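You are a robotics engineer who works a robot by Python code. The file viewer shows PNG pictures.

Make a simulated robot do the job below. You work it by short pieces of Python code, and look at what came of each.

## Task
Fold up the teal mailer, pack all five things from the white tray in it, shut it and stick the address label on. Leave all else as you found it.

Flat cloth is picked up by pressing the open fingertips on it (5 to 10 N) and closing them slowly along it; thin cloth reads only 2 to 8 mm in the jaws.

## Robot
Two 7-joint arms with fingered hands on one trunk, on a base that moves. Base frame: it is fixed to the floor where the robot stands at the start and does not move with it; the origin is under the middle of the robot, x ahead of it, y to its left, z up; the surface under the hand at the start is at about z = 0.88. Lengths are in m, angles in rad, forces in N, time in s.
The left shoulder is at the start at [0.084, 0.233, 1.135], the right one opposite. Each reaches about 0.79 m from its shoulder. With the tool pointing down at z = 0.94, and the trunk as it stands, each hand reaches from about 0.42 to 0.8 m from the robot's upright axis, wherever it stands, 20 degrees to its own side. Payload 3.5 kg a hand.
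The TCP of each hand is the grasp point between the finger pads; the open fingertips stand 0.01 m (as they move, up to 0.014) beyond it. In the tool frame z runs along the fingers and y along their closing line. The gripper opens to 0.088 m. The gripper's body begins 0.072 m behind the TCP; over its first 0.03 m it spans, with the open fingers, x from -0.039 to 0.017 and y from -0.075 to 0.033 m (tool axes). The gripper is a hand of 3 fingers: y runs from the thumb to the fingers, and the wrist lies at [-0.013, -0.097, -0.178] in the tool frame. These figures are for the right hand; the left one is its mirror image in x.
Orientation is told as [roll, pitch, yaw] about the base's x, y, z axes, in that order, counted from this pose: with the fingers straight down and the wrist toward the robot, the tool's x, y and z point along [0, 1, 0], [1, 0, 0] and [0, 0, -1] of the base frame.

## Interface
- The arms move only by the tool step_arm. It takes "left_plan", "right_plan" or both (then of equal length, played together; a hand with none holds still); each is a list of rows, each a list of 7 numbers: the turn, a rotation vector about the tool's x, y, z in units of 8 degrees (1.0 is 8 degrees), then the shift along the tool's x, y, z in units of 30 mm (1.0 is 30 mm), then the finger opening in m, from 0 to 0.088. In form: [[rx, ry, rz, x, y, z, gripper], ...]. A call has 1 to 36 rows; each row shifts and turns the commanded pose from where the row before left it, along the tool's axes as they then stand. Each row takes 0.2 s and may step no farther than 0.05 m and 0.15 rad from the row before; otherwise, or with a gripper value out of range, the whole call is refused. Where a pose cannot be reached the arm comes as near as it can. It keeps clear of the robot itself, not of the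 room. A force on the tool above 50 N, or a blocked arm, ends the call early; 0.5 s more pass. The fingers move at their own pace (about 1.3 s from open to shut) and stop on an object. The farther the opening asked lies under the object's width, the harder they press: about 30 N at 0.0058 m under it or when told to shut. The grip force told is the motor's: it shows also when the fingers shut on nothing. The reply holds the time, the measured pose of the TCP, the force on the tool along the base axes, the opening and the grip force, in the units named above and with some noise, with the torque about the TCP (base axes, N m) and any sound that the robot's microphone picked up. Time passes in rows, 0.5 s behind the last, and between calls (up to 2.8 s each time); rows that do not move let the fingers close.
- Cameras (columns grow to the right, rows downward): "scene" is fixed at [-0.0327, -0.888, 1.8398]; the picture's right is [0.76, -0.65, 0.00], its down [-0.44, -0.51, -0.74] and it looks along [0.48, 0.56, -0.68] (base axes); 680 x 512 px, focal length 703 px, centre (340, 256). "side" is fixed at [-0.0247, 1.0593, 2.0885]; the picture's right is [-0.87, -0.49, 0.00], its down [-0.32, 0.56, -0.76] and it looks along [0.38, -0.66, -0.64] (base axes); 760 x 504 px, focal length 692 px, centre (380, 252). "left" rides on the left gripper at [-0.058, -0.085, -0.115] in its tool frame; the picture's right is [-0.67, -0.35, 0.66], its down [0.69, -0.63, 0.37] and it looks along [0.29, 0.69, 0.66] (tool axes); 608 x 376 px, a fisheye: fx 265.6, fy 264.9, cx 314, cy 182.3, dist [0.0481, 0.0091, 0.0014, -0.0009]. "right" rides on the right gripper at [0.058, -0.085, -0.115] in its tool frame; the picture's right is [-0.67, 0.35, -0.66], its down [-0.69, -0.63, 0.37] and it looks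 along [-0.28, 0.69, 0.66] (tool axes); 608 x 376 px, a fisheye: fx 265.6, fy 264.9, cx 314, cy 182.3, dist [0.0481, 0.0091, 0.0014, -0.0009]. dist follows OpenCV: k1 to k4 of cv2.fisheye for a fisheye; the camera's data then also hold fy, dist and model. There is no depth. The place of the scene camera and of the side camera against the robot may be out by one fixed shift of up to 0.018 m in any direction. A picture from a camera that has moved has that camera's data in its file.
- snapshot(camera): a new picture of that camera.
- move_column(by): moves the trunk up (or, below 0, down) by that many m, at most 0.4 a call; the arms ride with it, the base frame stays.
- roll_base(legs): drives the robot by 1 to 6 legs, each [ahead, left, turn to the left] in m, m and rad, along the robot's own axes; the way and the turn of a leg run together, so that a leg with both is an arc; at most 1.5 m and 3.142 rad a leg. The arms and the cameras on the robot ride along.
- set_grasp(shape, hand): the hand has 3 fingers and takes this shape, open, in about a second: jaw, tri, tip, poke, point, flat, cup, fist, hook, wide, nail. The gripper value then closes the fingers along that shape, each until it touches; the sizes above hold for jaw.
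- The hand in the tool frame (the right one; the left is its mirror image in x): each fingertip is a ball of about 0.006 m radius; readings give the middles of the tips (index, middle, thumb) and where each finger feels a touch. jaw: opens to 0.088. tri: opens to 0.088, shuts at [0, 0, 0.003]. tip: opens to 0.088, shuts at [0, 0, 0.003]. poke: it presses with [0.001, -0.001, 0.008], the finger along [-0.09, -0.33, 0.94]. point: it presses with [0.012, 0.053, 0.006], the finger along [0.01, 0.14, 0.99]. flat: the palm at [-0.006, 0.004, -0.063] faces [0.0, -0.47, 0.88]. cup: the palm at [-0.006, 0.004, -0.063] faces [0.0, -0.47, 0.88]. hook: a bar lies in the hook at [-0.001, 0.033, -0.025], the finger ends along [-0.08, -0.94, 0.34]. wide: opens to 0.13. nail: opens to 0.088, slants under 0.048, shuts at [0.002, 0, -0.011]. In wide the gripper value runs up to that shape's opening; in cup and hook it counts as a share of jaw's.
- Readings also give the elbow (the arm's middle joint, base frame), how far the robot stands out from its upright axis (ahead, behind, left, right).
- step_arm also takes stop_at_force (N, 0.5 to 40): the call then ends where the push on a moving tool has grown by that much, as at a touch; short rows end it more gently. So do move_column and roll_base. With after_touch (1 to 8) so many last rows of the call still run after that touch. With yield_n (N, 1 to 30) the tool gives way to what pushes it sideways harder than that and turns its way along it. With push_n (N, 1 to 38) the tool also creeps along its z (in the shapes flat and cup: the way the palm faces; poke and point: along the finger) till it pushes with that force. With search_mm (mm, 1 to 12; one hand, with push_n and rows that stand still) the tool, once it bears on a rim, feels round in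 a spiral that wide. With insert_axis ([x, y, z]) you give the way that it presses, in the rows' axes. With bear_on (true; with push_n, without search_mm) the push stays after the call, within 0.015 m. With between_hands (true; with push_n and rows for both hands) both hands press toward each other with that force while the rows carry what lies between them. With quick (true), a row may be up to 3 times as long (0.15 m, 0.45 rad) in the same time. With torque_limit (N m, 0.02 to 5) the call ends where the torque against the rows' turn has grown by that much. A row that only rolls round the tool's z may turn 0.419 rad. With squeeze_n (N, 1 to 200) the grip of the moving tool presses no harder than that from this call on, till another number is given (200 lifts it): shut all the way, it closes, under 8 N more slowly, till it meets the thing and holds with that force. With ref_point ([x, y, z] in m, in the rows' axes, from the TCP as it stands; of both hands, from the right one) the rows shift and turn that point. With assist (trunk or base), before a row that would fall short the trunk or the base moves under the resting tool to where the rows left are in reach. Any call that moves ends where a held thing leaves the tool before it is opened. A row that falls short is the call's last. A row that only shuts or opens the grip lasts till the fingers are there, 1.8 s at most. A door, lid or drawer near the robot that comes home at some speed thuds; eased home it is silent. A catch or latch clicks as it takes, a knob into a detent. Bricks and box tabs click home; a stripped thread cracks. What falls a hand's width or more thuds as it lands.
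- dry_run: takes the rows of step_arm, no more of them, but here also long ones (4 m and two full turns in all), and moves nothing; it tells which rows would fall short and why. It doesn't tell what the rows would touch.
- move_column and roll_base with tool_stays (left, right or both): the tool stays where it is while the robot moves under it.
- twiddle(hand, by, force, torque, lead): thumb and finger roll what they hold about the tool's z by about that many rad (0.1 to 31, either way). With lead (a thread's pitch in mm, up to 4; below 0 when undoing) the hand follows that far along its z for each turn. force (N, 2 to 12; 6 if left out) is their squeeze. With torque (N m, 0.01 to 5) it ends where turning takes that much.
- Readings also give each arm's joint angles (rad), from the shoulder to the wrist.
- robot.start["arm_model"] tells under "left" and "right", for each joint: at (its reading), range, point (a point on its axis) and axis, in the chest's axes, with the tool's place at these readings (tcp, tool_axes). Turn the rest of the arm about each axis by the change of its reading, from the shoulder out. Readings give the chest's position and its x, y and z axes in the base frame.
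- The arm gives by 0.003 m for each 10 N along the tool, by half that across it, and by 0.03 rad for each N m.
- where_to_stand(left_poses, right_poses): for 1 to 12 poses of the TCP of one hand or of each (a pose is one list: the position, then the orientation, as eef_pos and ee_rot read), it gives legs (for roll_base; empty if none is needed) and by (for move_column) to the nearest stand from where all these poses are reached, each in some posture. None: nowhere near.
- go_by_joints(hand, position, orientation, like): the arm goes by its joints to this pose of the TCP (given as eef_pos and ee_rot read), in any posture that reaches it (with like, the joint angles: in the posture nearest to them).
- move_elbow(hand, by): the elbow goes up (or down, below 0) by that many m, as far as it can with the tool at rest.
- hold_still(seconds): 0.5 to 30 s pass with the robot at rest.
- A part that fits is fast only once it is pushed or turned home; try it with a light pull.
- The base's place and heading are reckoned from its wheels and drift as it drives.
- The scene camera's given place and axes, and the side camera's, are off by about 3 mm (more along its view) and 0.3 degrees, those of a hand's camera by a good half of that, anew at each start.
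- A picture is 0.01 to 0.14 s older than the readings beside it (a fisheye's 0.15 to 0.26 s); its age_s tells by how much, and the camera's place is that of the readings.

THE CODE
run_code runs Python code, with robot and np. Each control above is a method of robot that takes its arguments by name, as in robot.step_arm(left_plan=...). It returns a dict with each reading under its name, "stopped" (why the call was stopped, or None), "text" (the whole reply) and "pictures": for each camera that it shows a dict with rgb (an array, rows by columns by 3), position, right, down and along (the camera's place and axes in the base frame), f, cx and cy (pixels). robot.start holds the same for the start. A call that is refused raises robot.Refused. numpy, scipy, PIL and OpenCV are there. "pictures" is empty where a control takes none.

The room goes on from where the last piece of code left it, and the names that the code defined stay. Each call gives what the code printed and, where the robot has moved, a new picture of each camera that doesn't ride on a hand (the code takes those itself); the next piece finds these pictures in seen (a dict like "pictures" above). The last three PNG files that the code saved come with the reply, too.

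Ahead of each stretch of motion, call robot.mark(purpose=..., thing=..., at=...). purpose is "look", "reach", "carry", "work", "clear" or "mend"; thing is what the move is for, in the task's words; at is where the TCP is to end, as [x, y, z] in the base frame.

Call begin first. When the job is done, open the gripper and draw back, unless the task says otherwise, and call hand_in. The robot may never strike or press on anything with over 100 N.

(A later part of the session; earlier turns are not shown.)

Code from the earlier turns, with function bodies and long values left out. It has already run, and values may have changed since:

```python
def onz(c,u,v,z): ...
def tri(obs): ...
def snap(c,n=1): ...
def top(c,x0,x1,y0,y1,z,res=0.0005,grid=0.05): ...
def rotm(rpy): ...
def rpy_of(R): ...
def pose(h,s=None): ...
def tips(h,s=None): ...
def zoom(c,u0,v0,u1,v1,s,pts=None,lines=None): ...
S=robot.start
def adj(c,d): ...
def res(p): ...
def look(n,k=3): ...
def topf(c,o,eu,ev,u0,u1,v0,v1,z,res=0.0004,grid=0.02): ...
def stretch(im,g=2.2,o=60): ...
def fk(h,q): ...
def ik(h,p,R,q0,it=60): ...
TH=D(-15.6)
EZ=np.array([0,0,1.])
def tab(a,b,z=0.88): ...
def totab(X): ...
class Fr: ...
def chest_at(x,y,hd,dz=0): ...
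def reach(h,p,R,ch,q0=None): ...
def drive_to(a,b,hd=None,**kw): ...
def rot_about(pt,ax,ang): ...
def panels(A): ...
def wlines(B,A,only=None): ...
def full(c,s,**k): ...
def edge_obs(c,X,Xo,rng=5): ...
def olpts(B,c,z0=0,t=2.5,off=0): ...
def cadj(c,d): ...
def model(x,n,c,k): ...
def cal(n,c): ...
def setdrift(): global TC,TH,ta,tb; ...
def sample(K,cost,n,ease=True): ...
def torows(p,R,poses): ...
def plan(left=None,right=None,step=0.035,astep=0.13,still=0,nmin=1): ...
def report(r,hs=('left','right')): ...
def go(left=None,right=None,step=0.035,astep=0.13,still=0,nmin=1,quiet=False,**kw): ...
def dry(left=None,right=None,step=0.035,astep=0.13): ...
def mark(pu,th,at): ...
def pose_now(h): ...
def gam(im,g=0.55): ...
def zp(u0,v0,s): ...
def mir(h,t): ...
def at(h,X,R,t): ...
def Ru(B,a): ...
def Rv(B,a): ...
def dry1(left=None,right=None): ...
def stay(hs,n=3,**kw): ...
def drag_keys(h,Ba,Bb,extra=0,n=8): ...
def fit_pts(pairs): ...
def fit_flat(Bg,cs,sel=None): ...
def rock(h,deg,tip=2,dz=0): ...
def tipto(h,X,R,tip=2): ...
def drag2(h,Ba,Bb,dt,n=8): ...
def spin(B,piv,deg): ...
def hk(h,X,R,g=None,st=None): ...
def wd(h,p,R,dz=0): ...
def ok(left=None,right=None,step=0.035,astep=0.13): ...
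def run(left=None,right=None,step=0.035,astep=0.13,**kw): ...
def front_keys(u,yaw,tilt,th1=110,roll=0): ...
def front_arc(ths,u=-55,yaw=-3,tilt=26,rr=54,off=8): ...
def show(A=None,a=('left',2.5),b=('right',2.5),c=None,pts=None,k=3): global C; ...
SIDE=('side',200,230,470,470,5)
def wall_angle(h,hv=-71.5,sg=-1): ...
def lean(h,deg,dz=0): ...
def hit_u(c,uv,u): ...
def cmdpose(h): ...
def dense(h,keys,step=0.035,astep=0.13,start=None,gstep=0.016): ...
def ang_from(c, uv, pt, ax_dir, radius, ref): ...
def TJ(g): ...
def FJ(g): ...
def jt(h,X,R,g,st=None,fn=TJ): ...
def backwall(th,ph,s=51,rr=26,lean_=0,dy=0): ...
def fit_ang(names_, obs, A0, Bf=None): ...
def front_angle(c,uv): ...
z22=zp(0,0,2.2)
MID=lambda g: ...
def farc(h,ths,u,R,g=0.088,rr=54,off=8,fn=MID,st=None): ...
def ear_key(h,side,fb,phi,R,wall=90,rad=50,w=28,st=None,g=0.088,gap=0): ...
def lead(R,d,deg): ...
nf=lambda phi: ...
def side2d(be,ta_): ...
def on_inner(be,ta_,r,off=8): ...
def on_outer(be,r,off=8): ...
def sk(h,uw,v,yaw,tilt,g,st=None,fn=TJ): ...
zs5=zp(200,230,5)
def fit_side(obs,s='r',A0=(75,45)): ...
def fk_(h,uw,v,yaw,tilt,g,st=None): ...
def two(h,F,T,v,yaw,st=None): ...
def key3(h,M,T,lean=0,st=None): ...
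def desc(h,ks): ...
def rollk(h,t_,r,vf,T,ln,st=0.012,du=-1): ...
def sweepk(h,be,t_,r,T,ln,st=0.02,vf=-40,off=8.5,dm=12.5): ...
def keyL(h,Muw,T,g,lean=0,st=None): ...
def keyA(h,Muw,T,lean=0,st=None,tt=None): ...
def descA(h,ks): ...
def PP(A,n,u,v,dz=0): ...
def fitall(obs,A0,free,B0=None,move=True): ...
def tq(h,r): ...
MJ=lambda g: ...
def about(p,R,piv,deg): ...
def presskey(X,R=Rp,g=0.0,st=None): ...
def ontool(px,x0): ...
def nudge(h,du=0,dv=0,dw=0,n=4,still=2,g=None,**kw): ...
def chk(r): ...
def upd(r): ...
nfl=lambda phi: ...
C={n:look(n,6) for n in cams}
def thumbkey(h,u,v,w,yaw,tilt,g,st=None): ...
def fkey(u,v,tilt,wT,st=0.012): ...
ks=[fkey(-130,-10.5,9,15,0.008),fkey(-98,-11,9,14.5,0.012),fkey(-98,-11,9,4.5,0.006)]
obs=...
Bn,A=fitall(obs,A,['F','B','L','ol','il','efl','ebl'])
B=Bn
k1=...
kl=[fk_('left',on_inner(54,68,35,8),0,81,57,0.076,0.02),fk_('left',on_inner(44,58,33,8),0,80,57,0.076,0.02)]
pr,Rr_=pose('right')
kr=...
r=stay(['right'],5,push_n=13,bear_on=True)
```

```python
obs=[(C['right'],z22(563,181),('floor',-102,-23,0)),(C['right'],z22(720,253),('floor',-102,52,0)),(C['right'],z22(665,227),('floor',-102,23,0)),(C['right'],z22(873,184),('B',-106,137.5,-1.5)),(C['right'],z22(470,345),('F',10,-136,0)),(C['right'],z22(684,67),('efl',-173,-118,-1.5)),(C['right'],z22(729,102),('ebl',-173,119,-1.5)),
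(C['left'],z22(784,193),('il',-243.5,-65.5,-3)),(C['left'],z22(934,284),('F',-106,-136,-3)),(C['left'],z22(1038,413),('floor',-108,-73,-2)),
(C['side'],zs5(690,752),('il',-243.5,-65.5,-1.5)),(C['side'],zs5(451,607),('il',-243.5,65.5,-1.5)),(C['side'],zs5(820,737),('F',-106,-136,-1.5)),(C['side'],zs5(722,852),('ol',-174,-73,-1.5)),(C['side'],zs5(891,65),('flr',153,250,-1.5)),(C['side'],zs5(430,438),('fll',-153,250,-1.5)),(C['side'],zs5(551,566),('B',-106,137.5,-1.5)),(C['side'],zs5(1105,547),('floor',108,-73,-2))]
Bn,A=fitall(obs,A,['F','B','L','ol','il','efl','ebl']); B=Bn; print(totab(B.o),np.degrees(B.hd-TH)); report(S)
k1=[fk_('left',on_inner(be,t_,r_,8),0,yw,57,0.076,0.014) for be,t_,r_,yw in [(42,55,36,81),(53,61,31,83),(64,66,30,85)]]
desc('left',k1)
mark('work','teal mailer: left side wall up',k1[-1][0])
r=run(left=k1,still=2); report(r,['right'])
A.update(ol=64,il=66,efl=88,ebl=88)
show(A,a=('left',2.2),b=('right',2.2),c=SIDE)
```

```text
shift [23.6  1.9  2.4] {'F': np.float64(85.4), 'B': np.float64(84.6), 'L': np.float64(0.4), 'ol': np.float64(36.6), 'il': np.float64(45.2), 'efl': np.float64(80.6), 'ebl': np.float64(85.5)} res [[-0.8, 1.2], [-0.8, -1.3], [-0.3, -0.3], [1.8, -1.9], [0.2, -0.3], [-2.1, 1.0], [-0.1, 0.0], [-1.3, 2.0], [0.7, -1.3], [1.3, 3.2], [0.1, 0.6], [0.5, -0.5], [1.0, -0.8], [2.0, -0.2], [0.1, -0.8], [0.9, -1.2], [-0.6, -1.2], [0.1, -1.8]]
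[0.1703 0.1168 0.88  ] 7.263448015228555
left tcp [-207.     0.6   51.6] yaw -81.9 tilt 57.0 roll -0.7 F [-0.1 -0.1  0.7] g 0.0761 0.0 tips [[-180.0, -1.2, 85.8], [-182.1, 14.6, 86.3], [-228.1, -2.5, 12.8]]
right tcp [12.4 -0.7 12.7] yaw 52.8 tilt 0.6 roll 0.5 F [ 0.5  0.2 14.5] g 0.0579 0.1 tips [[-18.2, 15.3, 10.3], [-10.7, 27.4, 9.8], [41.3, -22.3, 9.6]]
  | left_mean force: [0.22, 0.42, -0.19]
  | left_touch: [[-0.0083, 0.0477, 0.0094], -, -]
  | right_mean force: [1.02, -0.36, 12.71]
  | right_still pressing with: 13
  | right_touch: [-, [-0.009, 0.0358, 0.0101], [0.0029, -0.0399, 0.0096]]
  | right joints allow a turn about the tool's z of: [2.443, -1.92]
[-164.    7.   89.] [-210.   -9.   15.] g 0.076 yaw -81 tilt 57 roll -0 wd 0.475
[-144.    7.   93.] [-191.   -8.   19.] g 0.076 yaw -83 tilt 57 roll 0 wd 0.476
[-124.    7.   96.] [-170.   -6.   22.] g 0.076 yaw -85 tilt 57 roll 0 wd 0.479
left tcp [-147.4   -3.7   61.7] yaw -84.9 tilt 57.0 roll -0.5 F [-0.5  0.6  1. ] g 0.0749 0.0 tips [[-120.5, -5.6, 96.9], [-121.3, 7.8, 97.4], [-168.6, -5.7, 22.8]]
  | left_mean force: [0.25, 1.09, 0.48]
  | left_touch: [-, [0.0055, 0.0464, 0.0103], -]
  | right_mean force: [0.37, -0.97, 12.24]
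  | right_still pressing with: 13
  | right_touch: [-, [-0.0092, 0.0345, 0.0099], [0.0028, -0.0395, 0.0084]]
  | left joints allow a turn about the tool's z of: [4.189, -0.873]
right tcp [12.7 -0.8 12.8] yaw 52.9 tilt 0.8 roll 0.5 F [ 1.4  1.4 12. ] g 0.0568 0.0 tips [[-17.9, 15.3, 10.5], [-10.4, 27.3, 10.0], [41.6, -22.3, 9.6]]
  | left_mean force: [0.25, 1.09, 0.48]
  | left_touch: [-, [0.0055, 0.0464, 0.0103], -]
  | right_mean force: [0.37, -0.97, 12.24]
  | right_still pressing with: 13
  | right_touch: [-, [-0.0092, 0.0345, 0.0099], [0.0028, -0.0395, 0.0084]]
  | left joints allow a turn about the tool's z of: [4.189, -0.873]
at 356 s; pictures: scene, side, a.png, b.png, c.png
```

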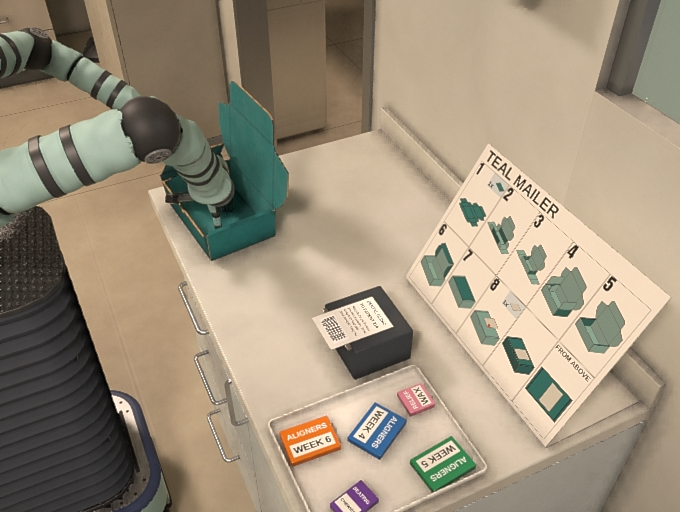

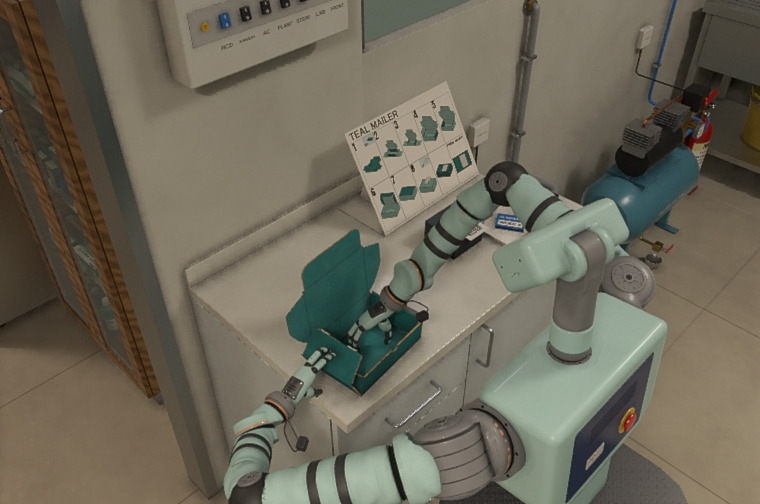

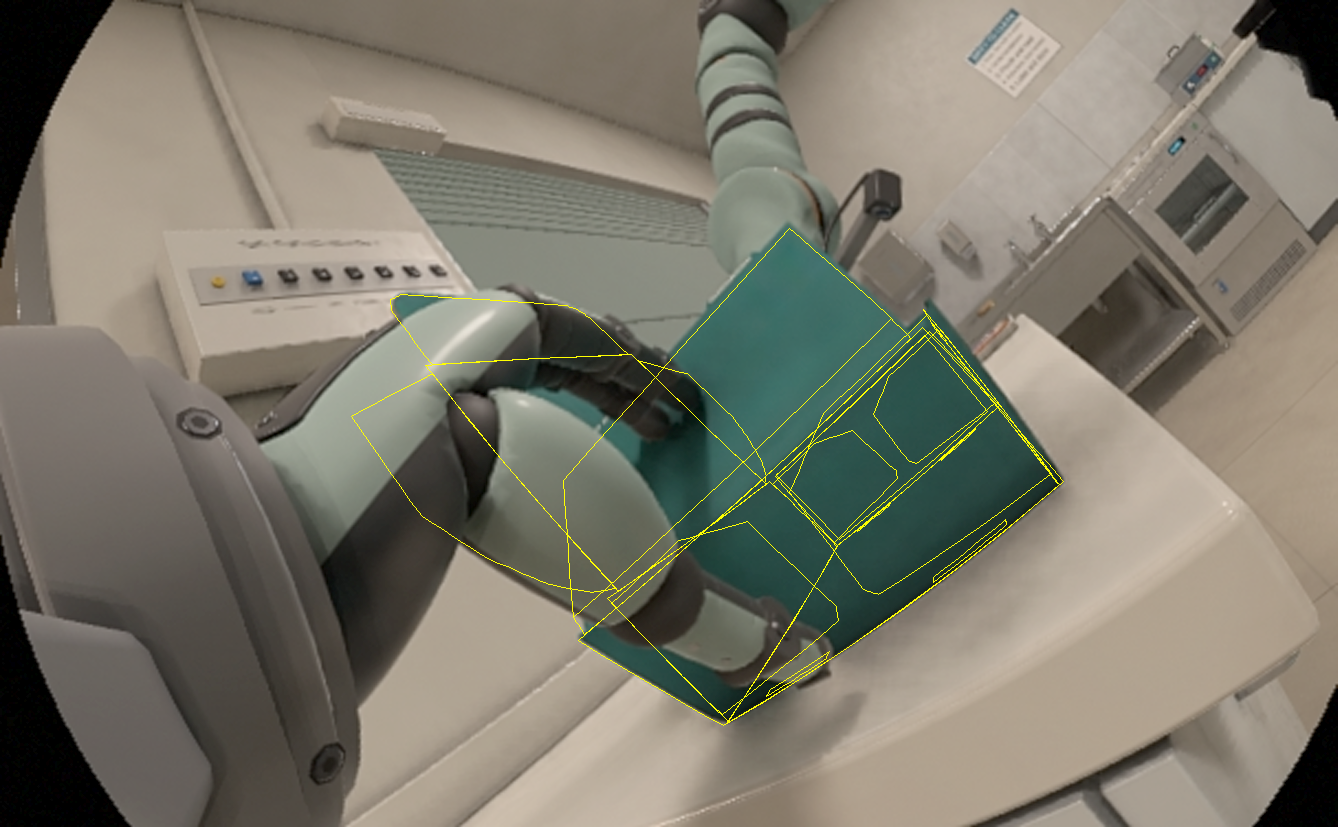

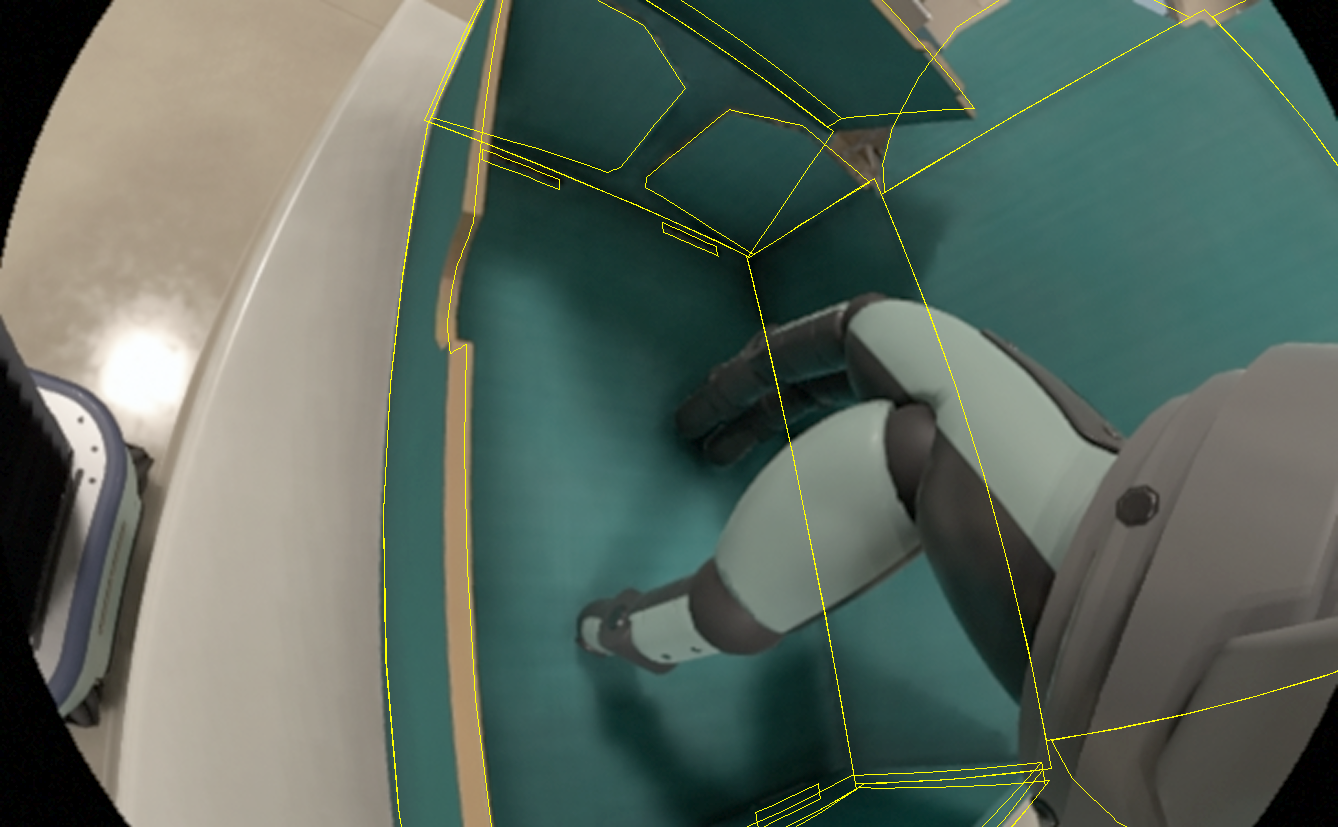

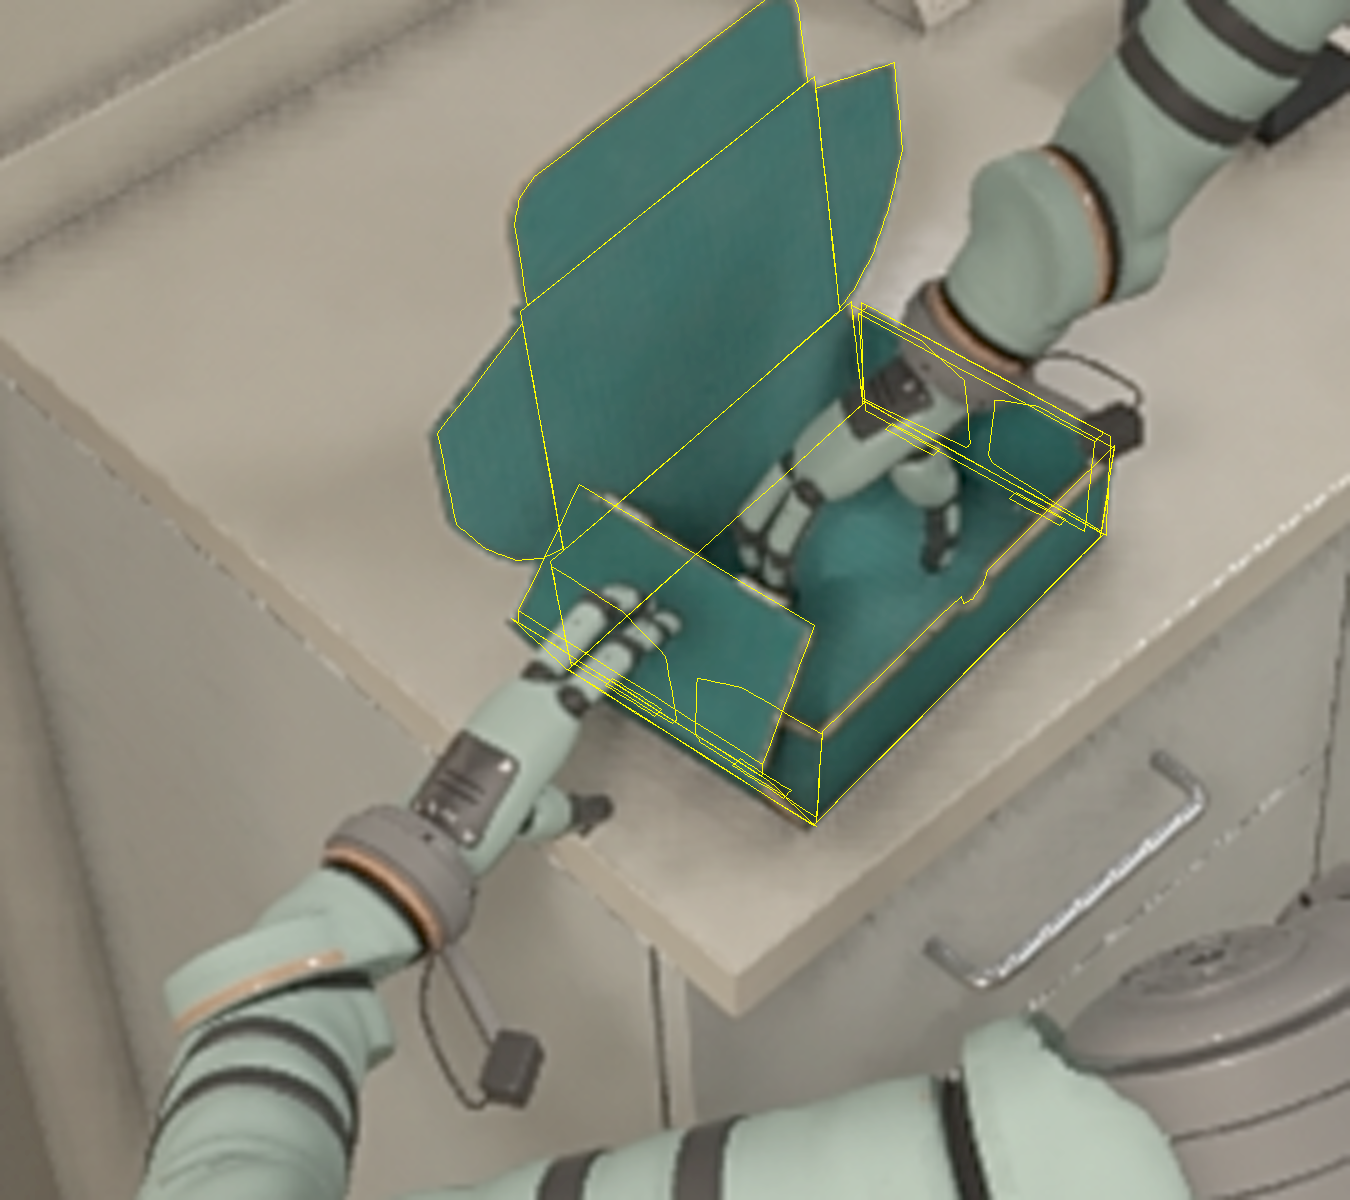

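```python
k2=[fk_('left',on_inner(73,70,33,8),3,87,56,0.064,0.012),fk_('left',on_inner(81,76,37,8),5,88,50,0.054,0.012)]
desc('left',k2)
mark('work','teal mailer: roll the left inner wall over',k2[-1][0])
r=run(left=k2,still=3); report(r,['right']); print(S['left_fingertips'])
A.update(ol=81,il=76,efl=90,ebl=90)
show(A,a=('left',2.2),b=('right',2.2),c=SIDE)
```

```text
[-104.   10.   98.] [-146.   -1.   35.] g 0.064 yaw -87 tilt 56 roll -0 wd 0.479
[-84.  12.  95.] [-126.    2.   44.] g 0.054 yaw -88 tilt 50 roll 0 wd 0.471
left tcp [-108.     2.2   70.5] yaw -88.0 tilt 49.8 roll 0.3 F [-1.2 -0.4  0.4] g 0.0536 0.1 tips [[-83.2, -1.9, 94.4], [-82.7, 12.7, 94.8], [-128.6, 1.9, 43.1]]
  | left_mean force: [0.3, 0.73, 0.35]
  | left_touch: [-, [0.0059, 0.0349, 0.0105], -]
  | right_mean force: [0.05, -0.76, 13.31]
  | right_still pressing with: 13
  | right_touch: [-, [-0.0094, 0.0343, 0.0099], [0.0033, -0.0392, 0.009]]
  | left joints allow a turn about the tool's z of: [4.189, -2.618]
right tcp [12.6 -1.1 12.9] yaw 53.0 tilt 0.8 roll 0.5 F [ 1.2 -1.4 12.9] g 0.0565 0.1 tips [[-18.0, 14.9, 10.6], [-8.8, 27.1, 9.8], [40.5, -21.7, 8.9]]
  | left_mean force: [0.3, 0.73, 0.35]
  | left_touch: [-, [0.0059, 0.0349, 0.0105], -]
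  | right_mean force: [0.05, -0.76, 13.31]
  | right_still pressing with: 13
  | right_touch: [-, [-0.0094, 0.0343, 0.0099], [0.0033, -0.0392, 0.009]]
  | left joints allow a turn about the tool's z of: [4.189, -2.618]
[[-0.005, 0.0341, 0.0034], [0.0095, 0.0351, 0.004], [0.0004, -0.0342, 0.0019]]
at 358 s; pictures: scene, side, a.png, b.png, c.png
```

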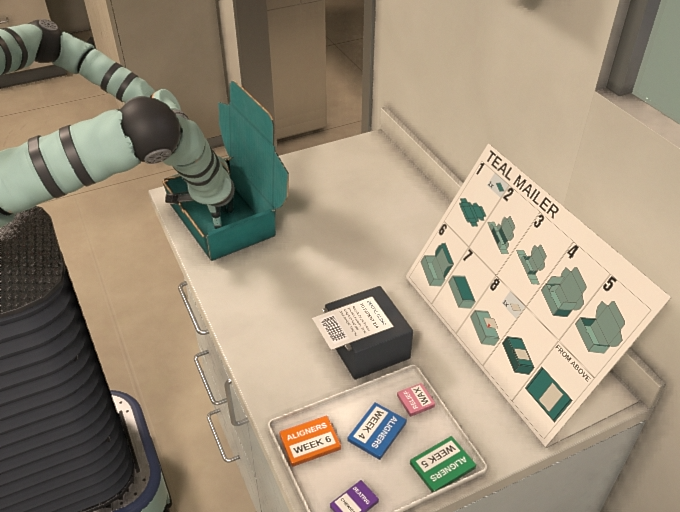

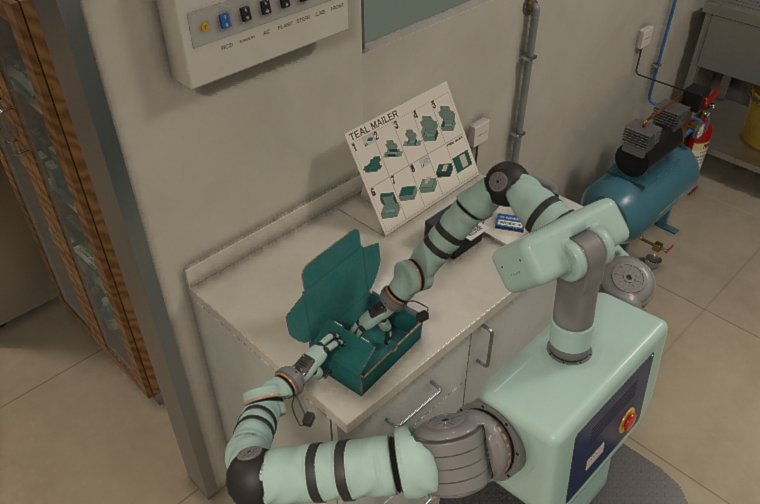

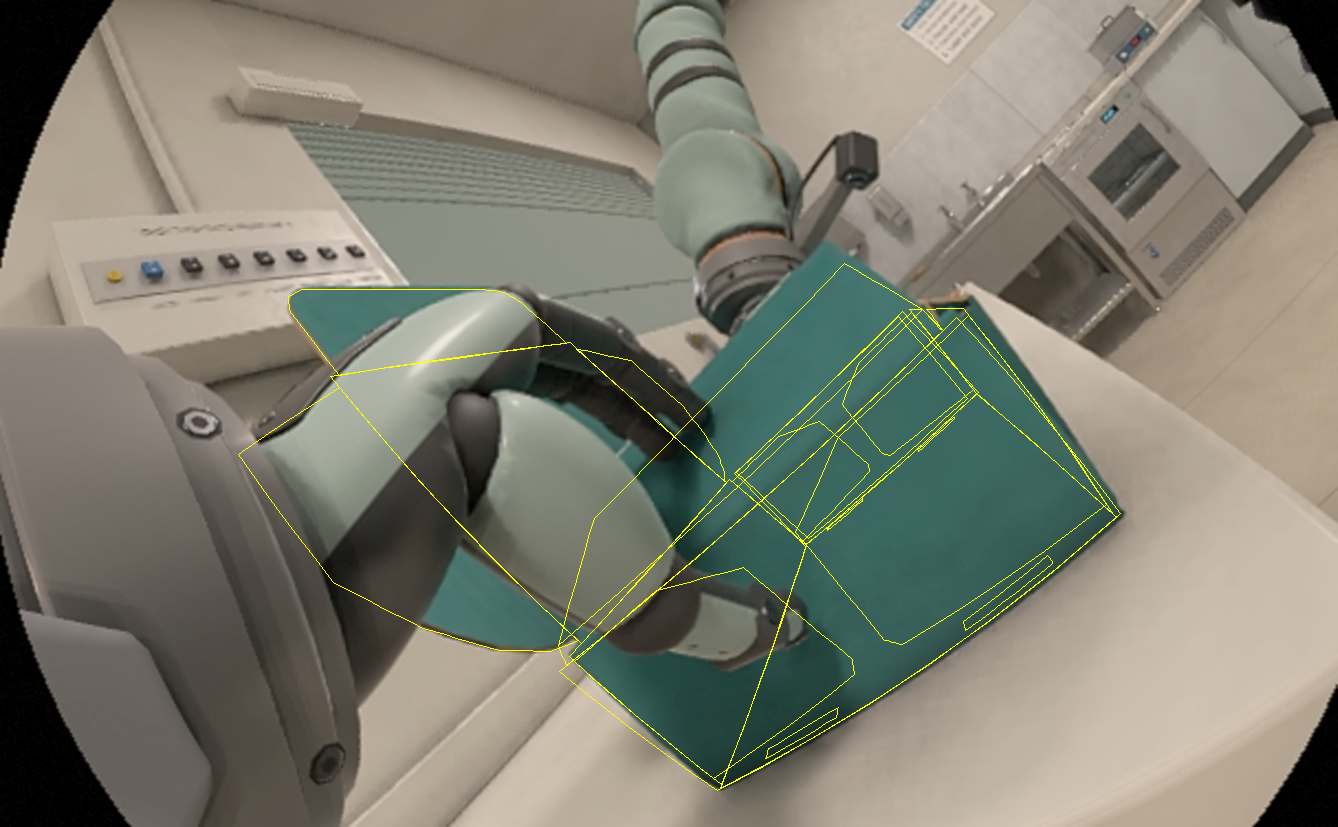

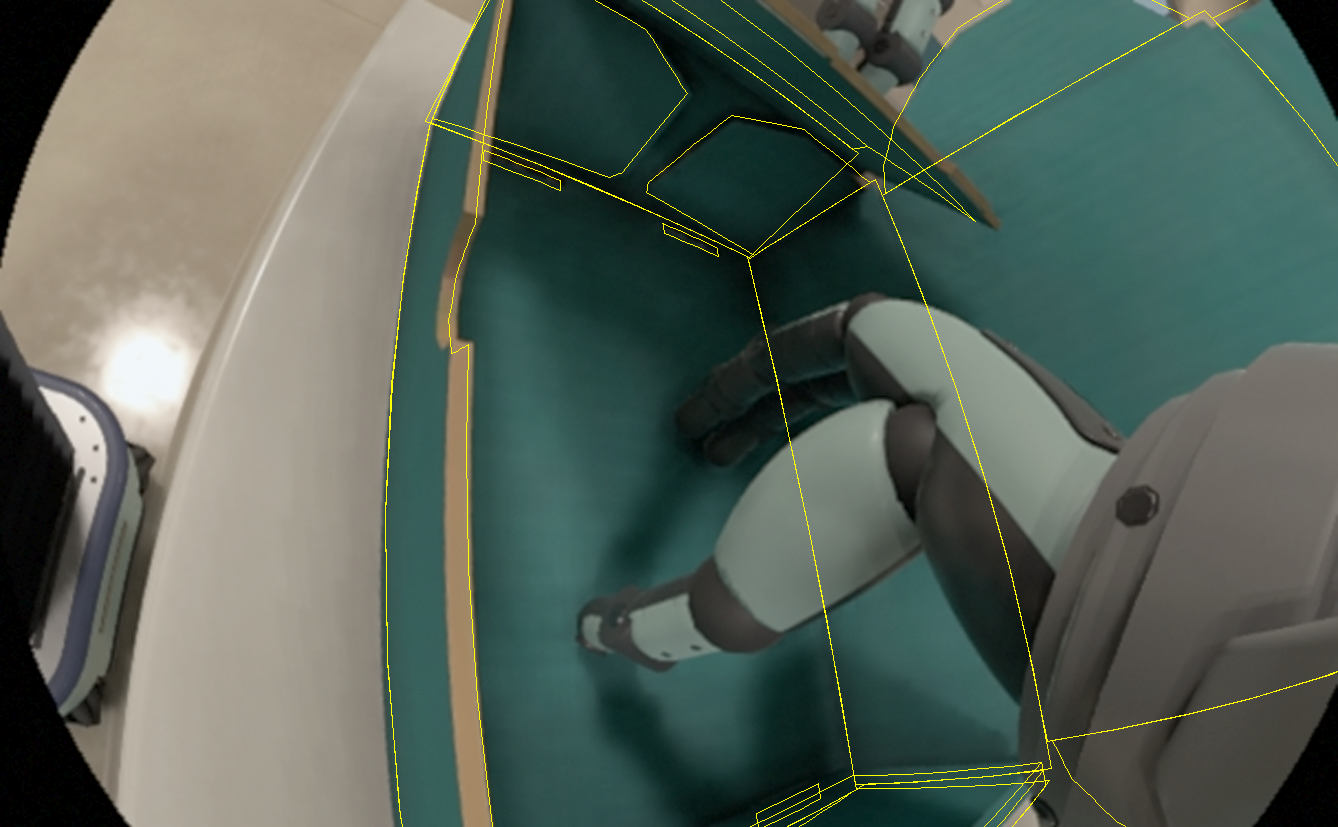

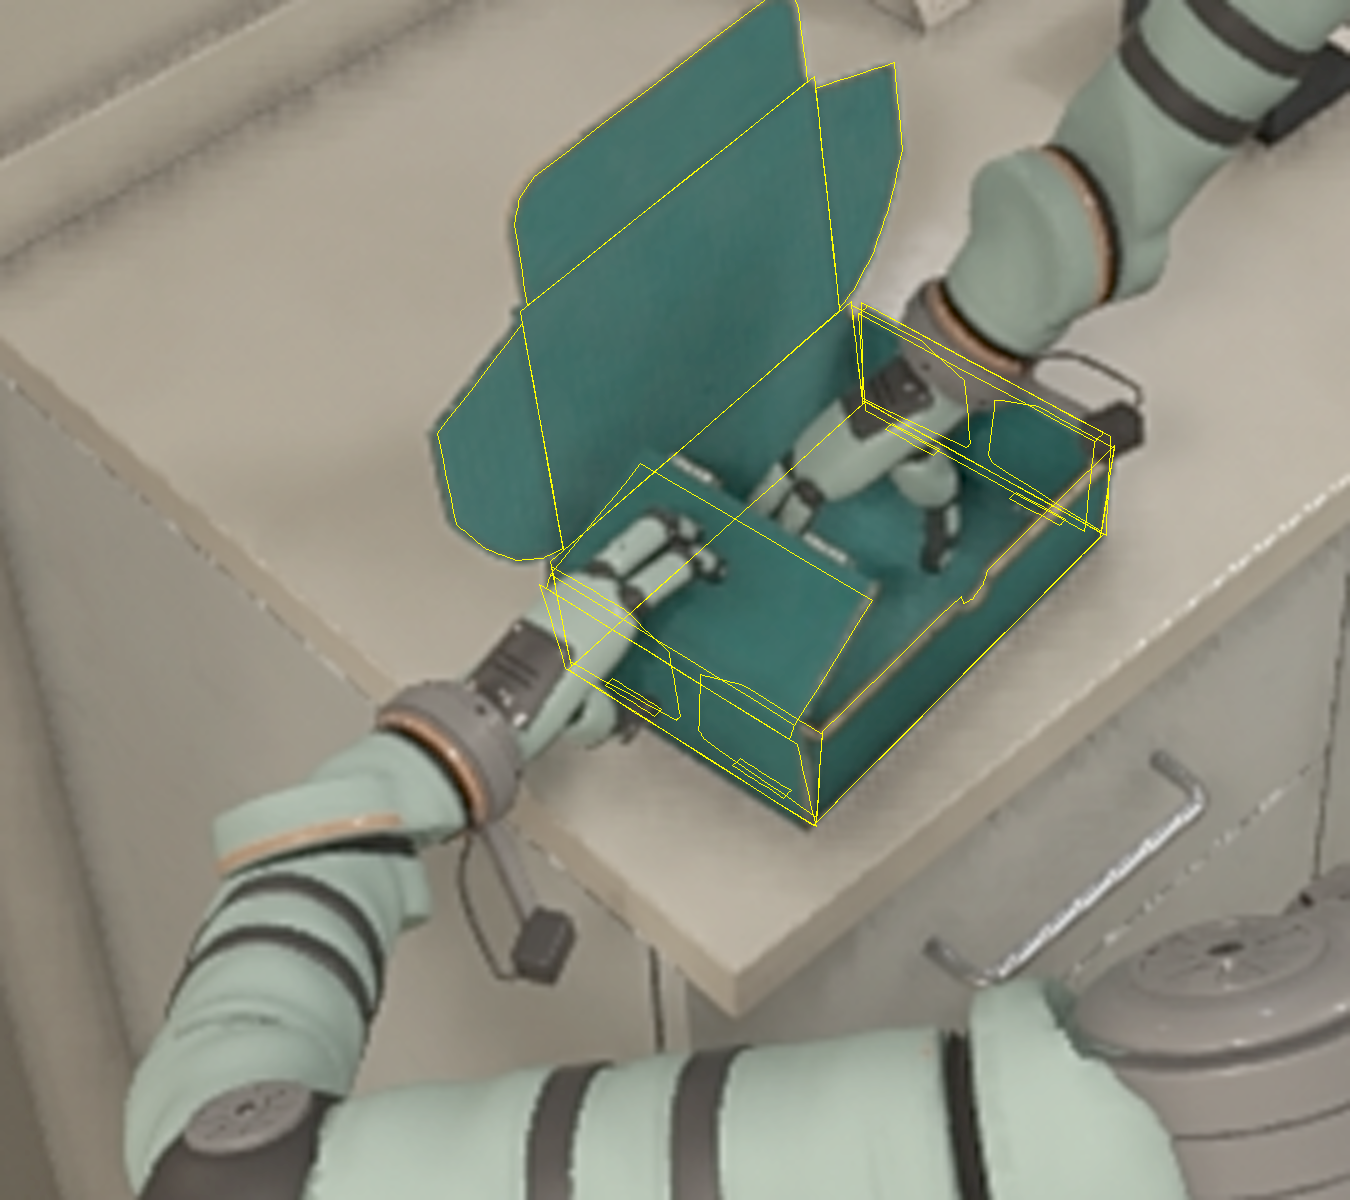

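```python
k3=[two('left',on_inner(89,t_,r_,8),(ut,wt),v,89,0.012) for t_,r_,ut,wt,v in [(78,41,119,46,4),(92,43,117,46,6),(106,44,116.5,43,8),(120,45,116.5,39,9),(132,46,116.5,35,10)]]
desc('left',k3)
mark('work','teal mailer: roll the left inner wall over',k3[-1][0])
r=run(left=k3,still=2,astep=0.11); report(r,['right']); print(S['left_fingertips'])
A.update(ol=89,il=132)
show(A,a=('left',2.2),b=('right',2.2),c=SIDE)
```

```text
[-67.  14.  90.] [-119.    4.   46.] g 0.056 yaw -89 tilt 40 roll 0 wd 0.463
[-61.  16.  80.] [-117.    6.   46.] g 0.053 yaw -89 tilt 31 roll 0 wd 0.457
[-59.  18.  68.] [-116.    8.   43.] g 0.051 yaw -89 tilt 24 roll 0 wd 0.455
[-60.  19.  56.] [-116.    9.   39.] g 0.047 yaw -89 tilt 17 roll 0 wd 0.455
[-63.  20.  46.] [-116.   10.   35.] g 0.043 yaw -89 tilt 12 roll 0 wd 0.456
left tcp [-90.7  10.7  46.6] yaw -89.0 tilt 11.8 roll 0.3 F [-3.  -2.   3.9] g 0.0407 2.2 tips [[-65.4, 6.2, 48.9], [-64.6, 21.2, 49.5], [-115.9, 9.5, 39.8]]
  | left_mean force: [-0.28, 3.39, 4.45]
  | left_touch: [[-0.0044, 0.0218, 0.0057], -, [-0.0013, -0.0229, 0.0028]]
  | right_mean force: [0.04, -1.79, 13.18]
  | right_still pressing with: 13
  | right_touch: [-, [-0.0094, 0.034, 0.0095], [0.0024, -0.0384, 0.0086]]
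  | left joints allow a turn about the tool's z of: [4.887, -3.142]
right tcp [12.5 -1.  12.8] yaw 52.8 tilt 0.8 roll 0.5 F [ 1.3  0.9 12.1] g 0.0555 0.1 tips [[-18.0, 15.1, 10.5], [-9.6, 26.2, 9.9], [39.8, -22.4, 10.2]]
  | left_mean force: [-0.28, 3.39, 4.45]
  | left_touch: [[-0.0044, 0.0218, 0.0057], -, [-0.0013, -0.0229, 0.0028]]
  | right_mean force: [0.04, -1.79, 13.18]
  | right_still pressing with: 13
  | right_touch: [-, [-0.0094, 0.034, 0.0095], [0.0024, -0.0384, 0.0086]]
  | left joints allow a turn about the tool's z of: [4.887, -3.142]
[[-0.0049, 0.0251, 0.0029], [0.0101, 0.0263, 0.0026], [-0.0007, -0.0261, 0.0015]]
at 360 s; pictures: scene, side, a.png, b.png, c.png
```

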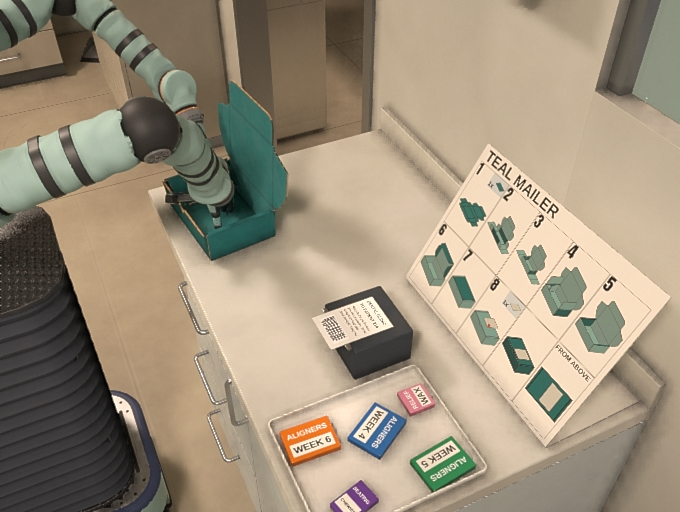

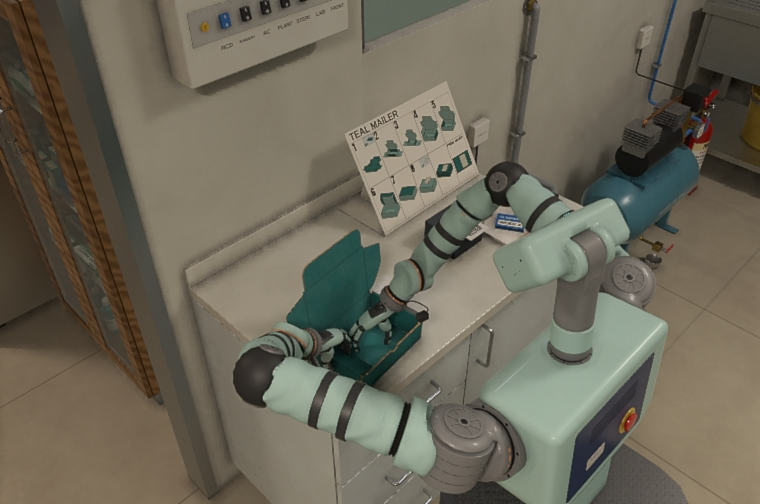

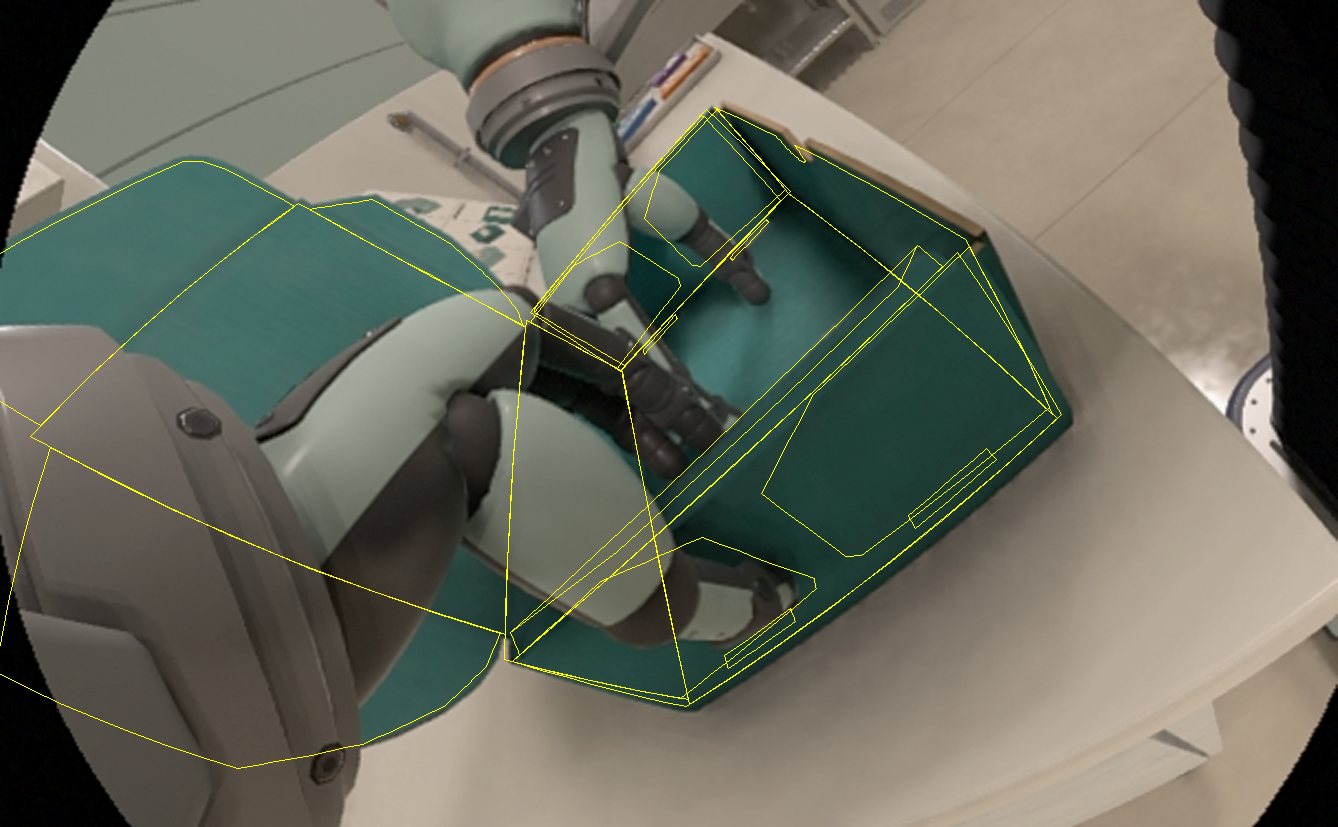

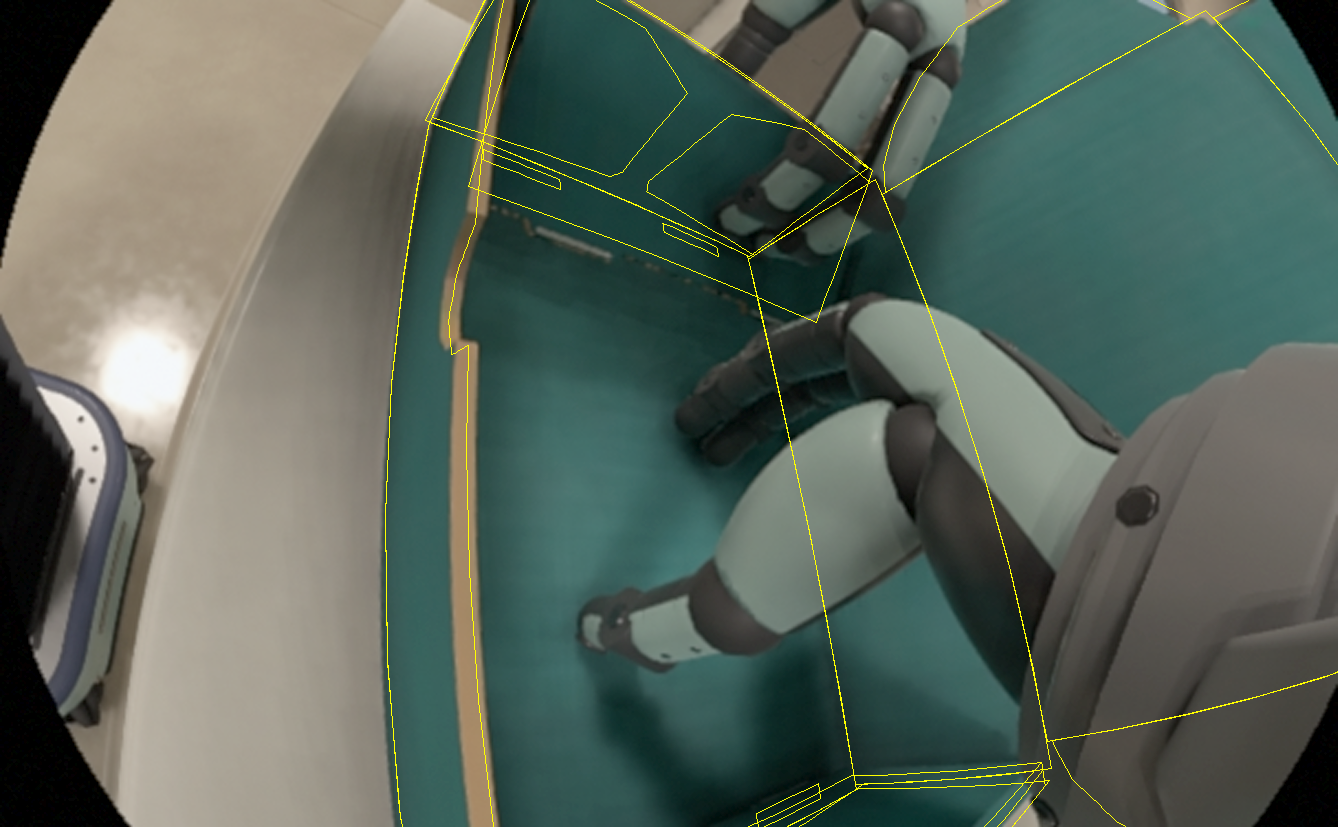

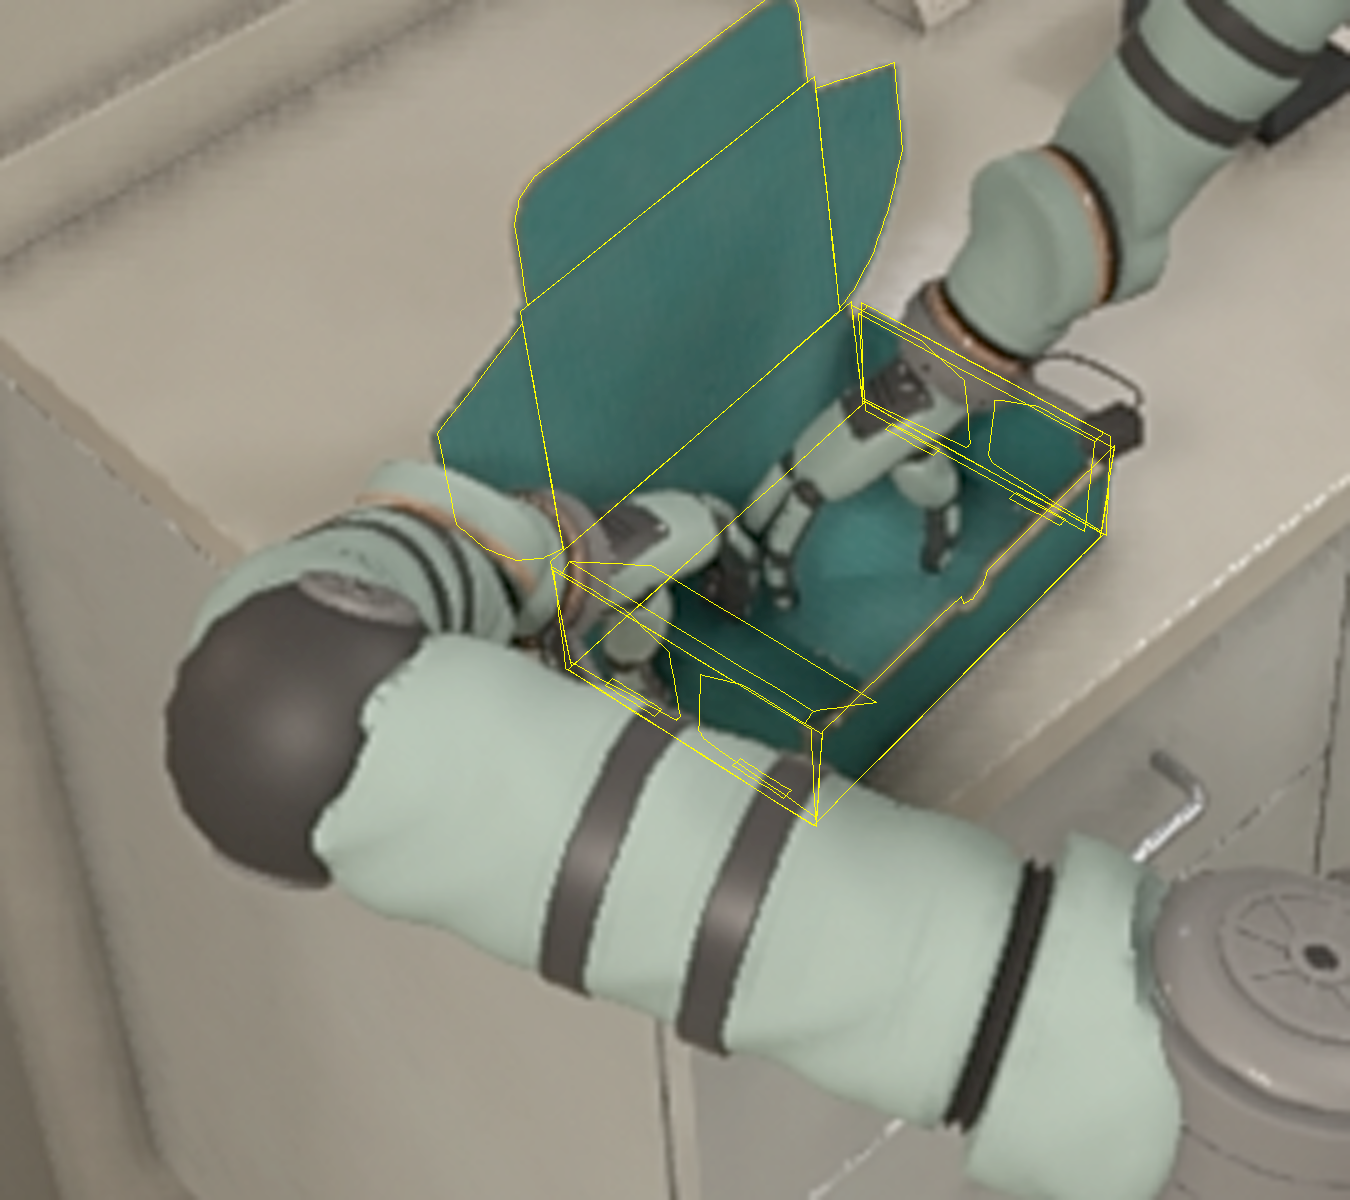

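```python
k4=[two('left',F_,T_,11,89.5,0.007) for F_,T_ in [((69,38),(116.5,33)),((77,29),(116.5,28)),((85,22),(116.5,24))]]
desc('left',k4)
mark('work','teal mailer: roll the left inner wall over',k4[-1][0])
r=run(left=k4,still=2,astep=0.09); report(r,['right']); print(S['left_fingertips'])
A.update(ol=89,il=163)
show(A,a=('left',2.2),b=('right',190,20,430,170,5.5),c=None)
```

```text
[-69.  20.  38.] [-116.   11.   33.] g 0.036 yaw -89 tilt 6 roll 0 wd 0.460
[-77.  20.  29.] [-116.   11.   28.] g 0.028 yaw -89 tilt 1 roll 0 wd 0.461
[-85.  20.  22.] [-116.   11.   24.] g 0.020 yaw -89 tilt -4 roll 0 wd 0.464
left tcp [-102.3   10.4   26.6] yaw -89.5 tilt -3.5 roll -0.2 F [-2.8 -1.5  3.2] g 0.0223 15.3 tips [[-88.6, 6.0, 22.8], [-86.2, 20.9, 23.5], [-117.8, 9.0, 25.7]]
  | left_mean force: [-0.98, 1.93, 2.0]
  | left_touch: [[-0.0044, 0.0114, 0.004], [0.0095, 0.0109, 0.0045], [-0.0006, -0.0113, 0.0009]]
  | right_mean force: [-0.15, -1.26, 12.81]
  | right_still pressing with: 13
  | right_touch: [-, [-0.0097, 0.0345, 0.0105], [0.0028, -0.0395, 0.009]]
  | left joints allow a turn about the tool's z of: [6.283, -2.967]
right tcp [11.4 -3.  13.3] yaw 53.0 tilt 0.6 roll 0.5 F [ 1.5  0.6 12.3] g 0.0554 0.0 tips [[-19.1, 13.0, 10.9], [-9.7, 25.5, 11.1], [38.8, -24.3, 10.8]]
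  | left_mean force: [-0.98, 1.93, 2.0]
  | left_touch: [[-0.0044, 0.0114, 0.004], [0.0095, 0.0109, 0.0045], [-0.0006, -0.0113, 0.0009]]
  | right_mean force: [-0.15, -1.26, 12.81]
  | right_still pressing with: 13
  | right_touch: [-, [-0.0097, 0.0345, 0.0105], [0.0028, -0.0395, 0.009]]
  | left joints allow a turn about the tool's z of: [6.283, -2.967]
[[-0.0045, 0.0139, 0.003], [0.0103, 0.0164, 0.0021], [-0.0013, -0.0154, 0.0018]]
at 363 s; pictures: scene, side, a.png, b.png
```

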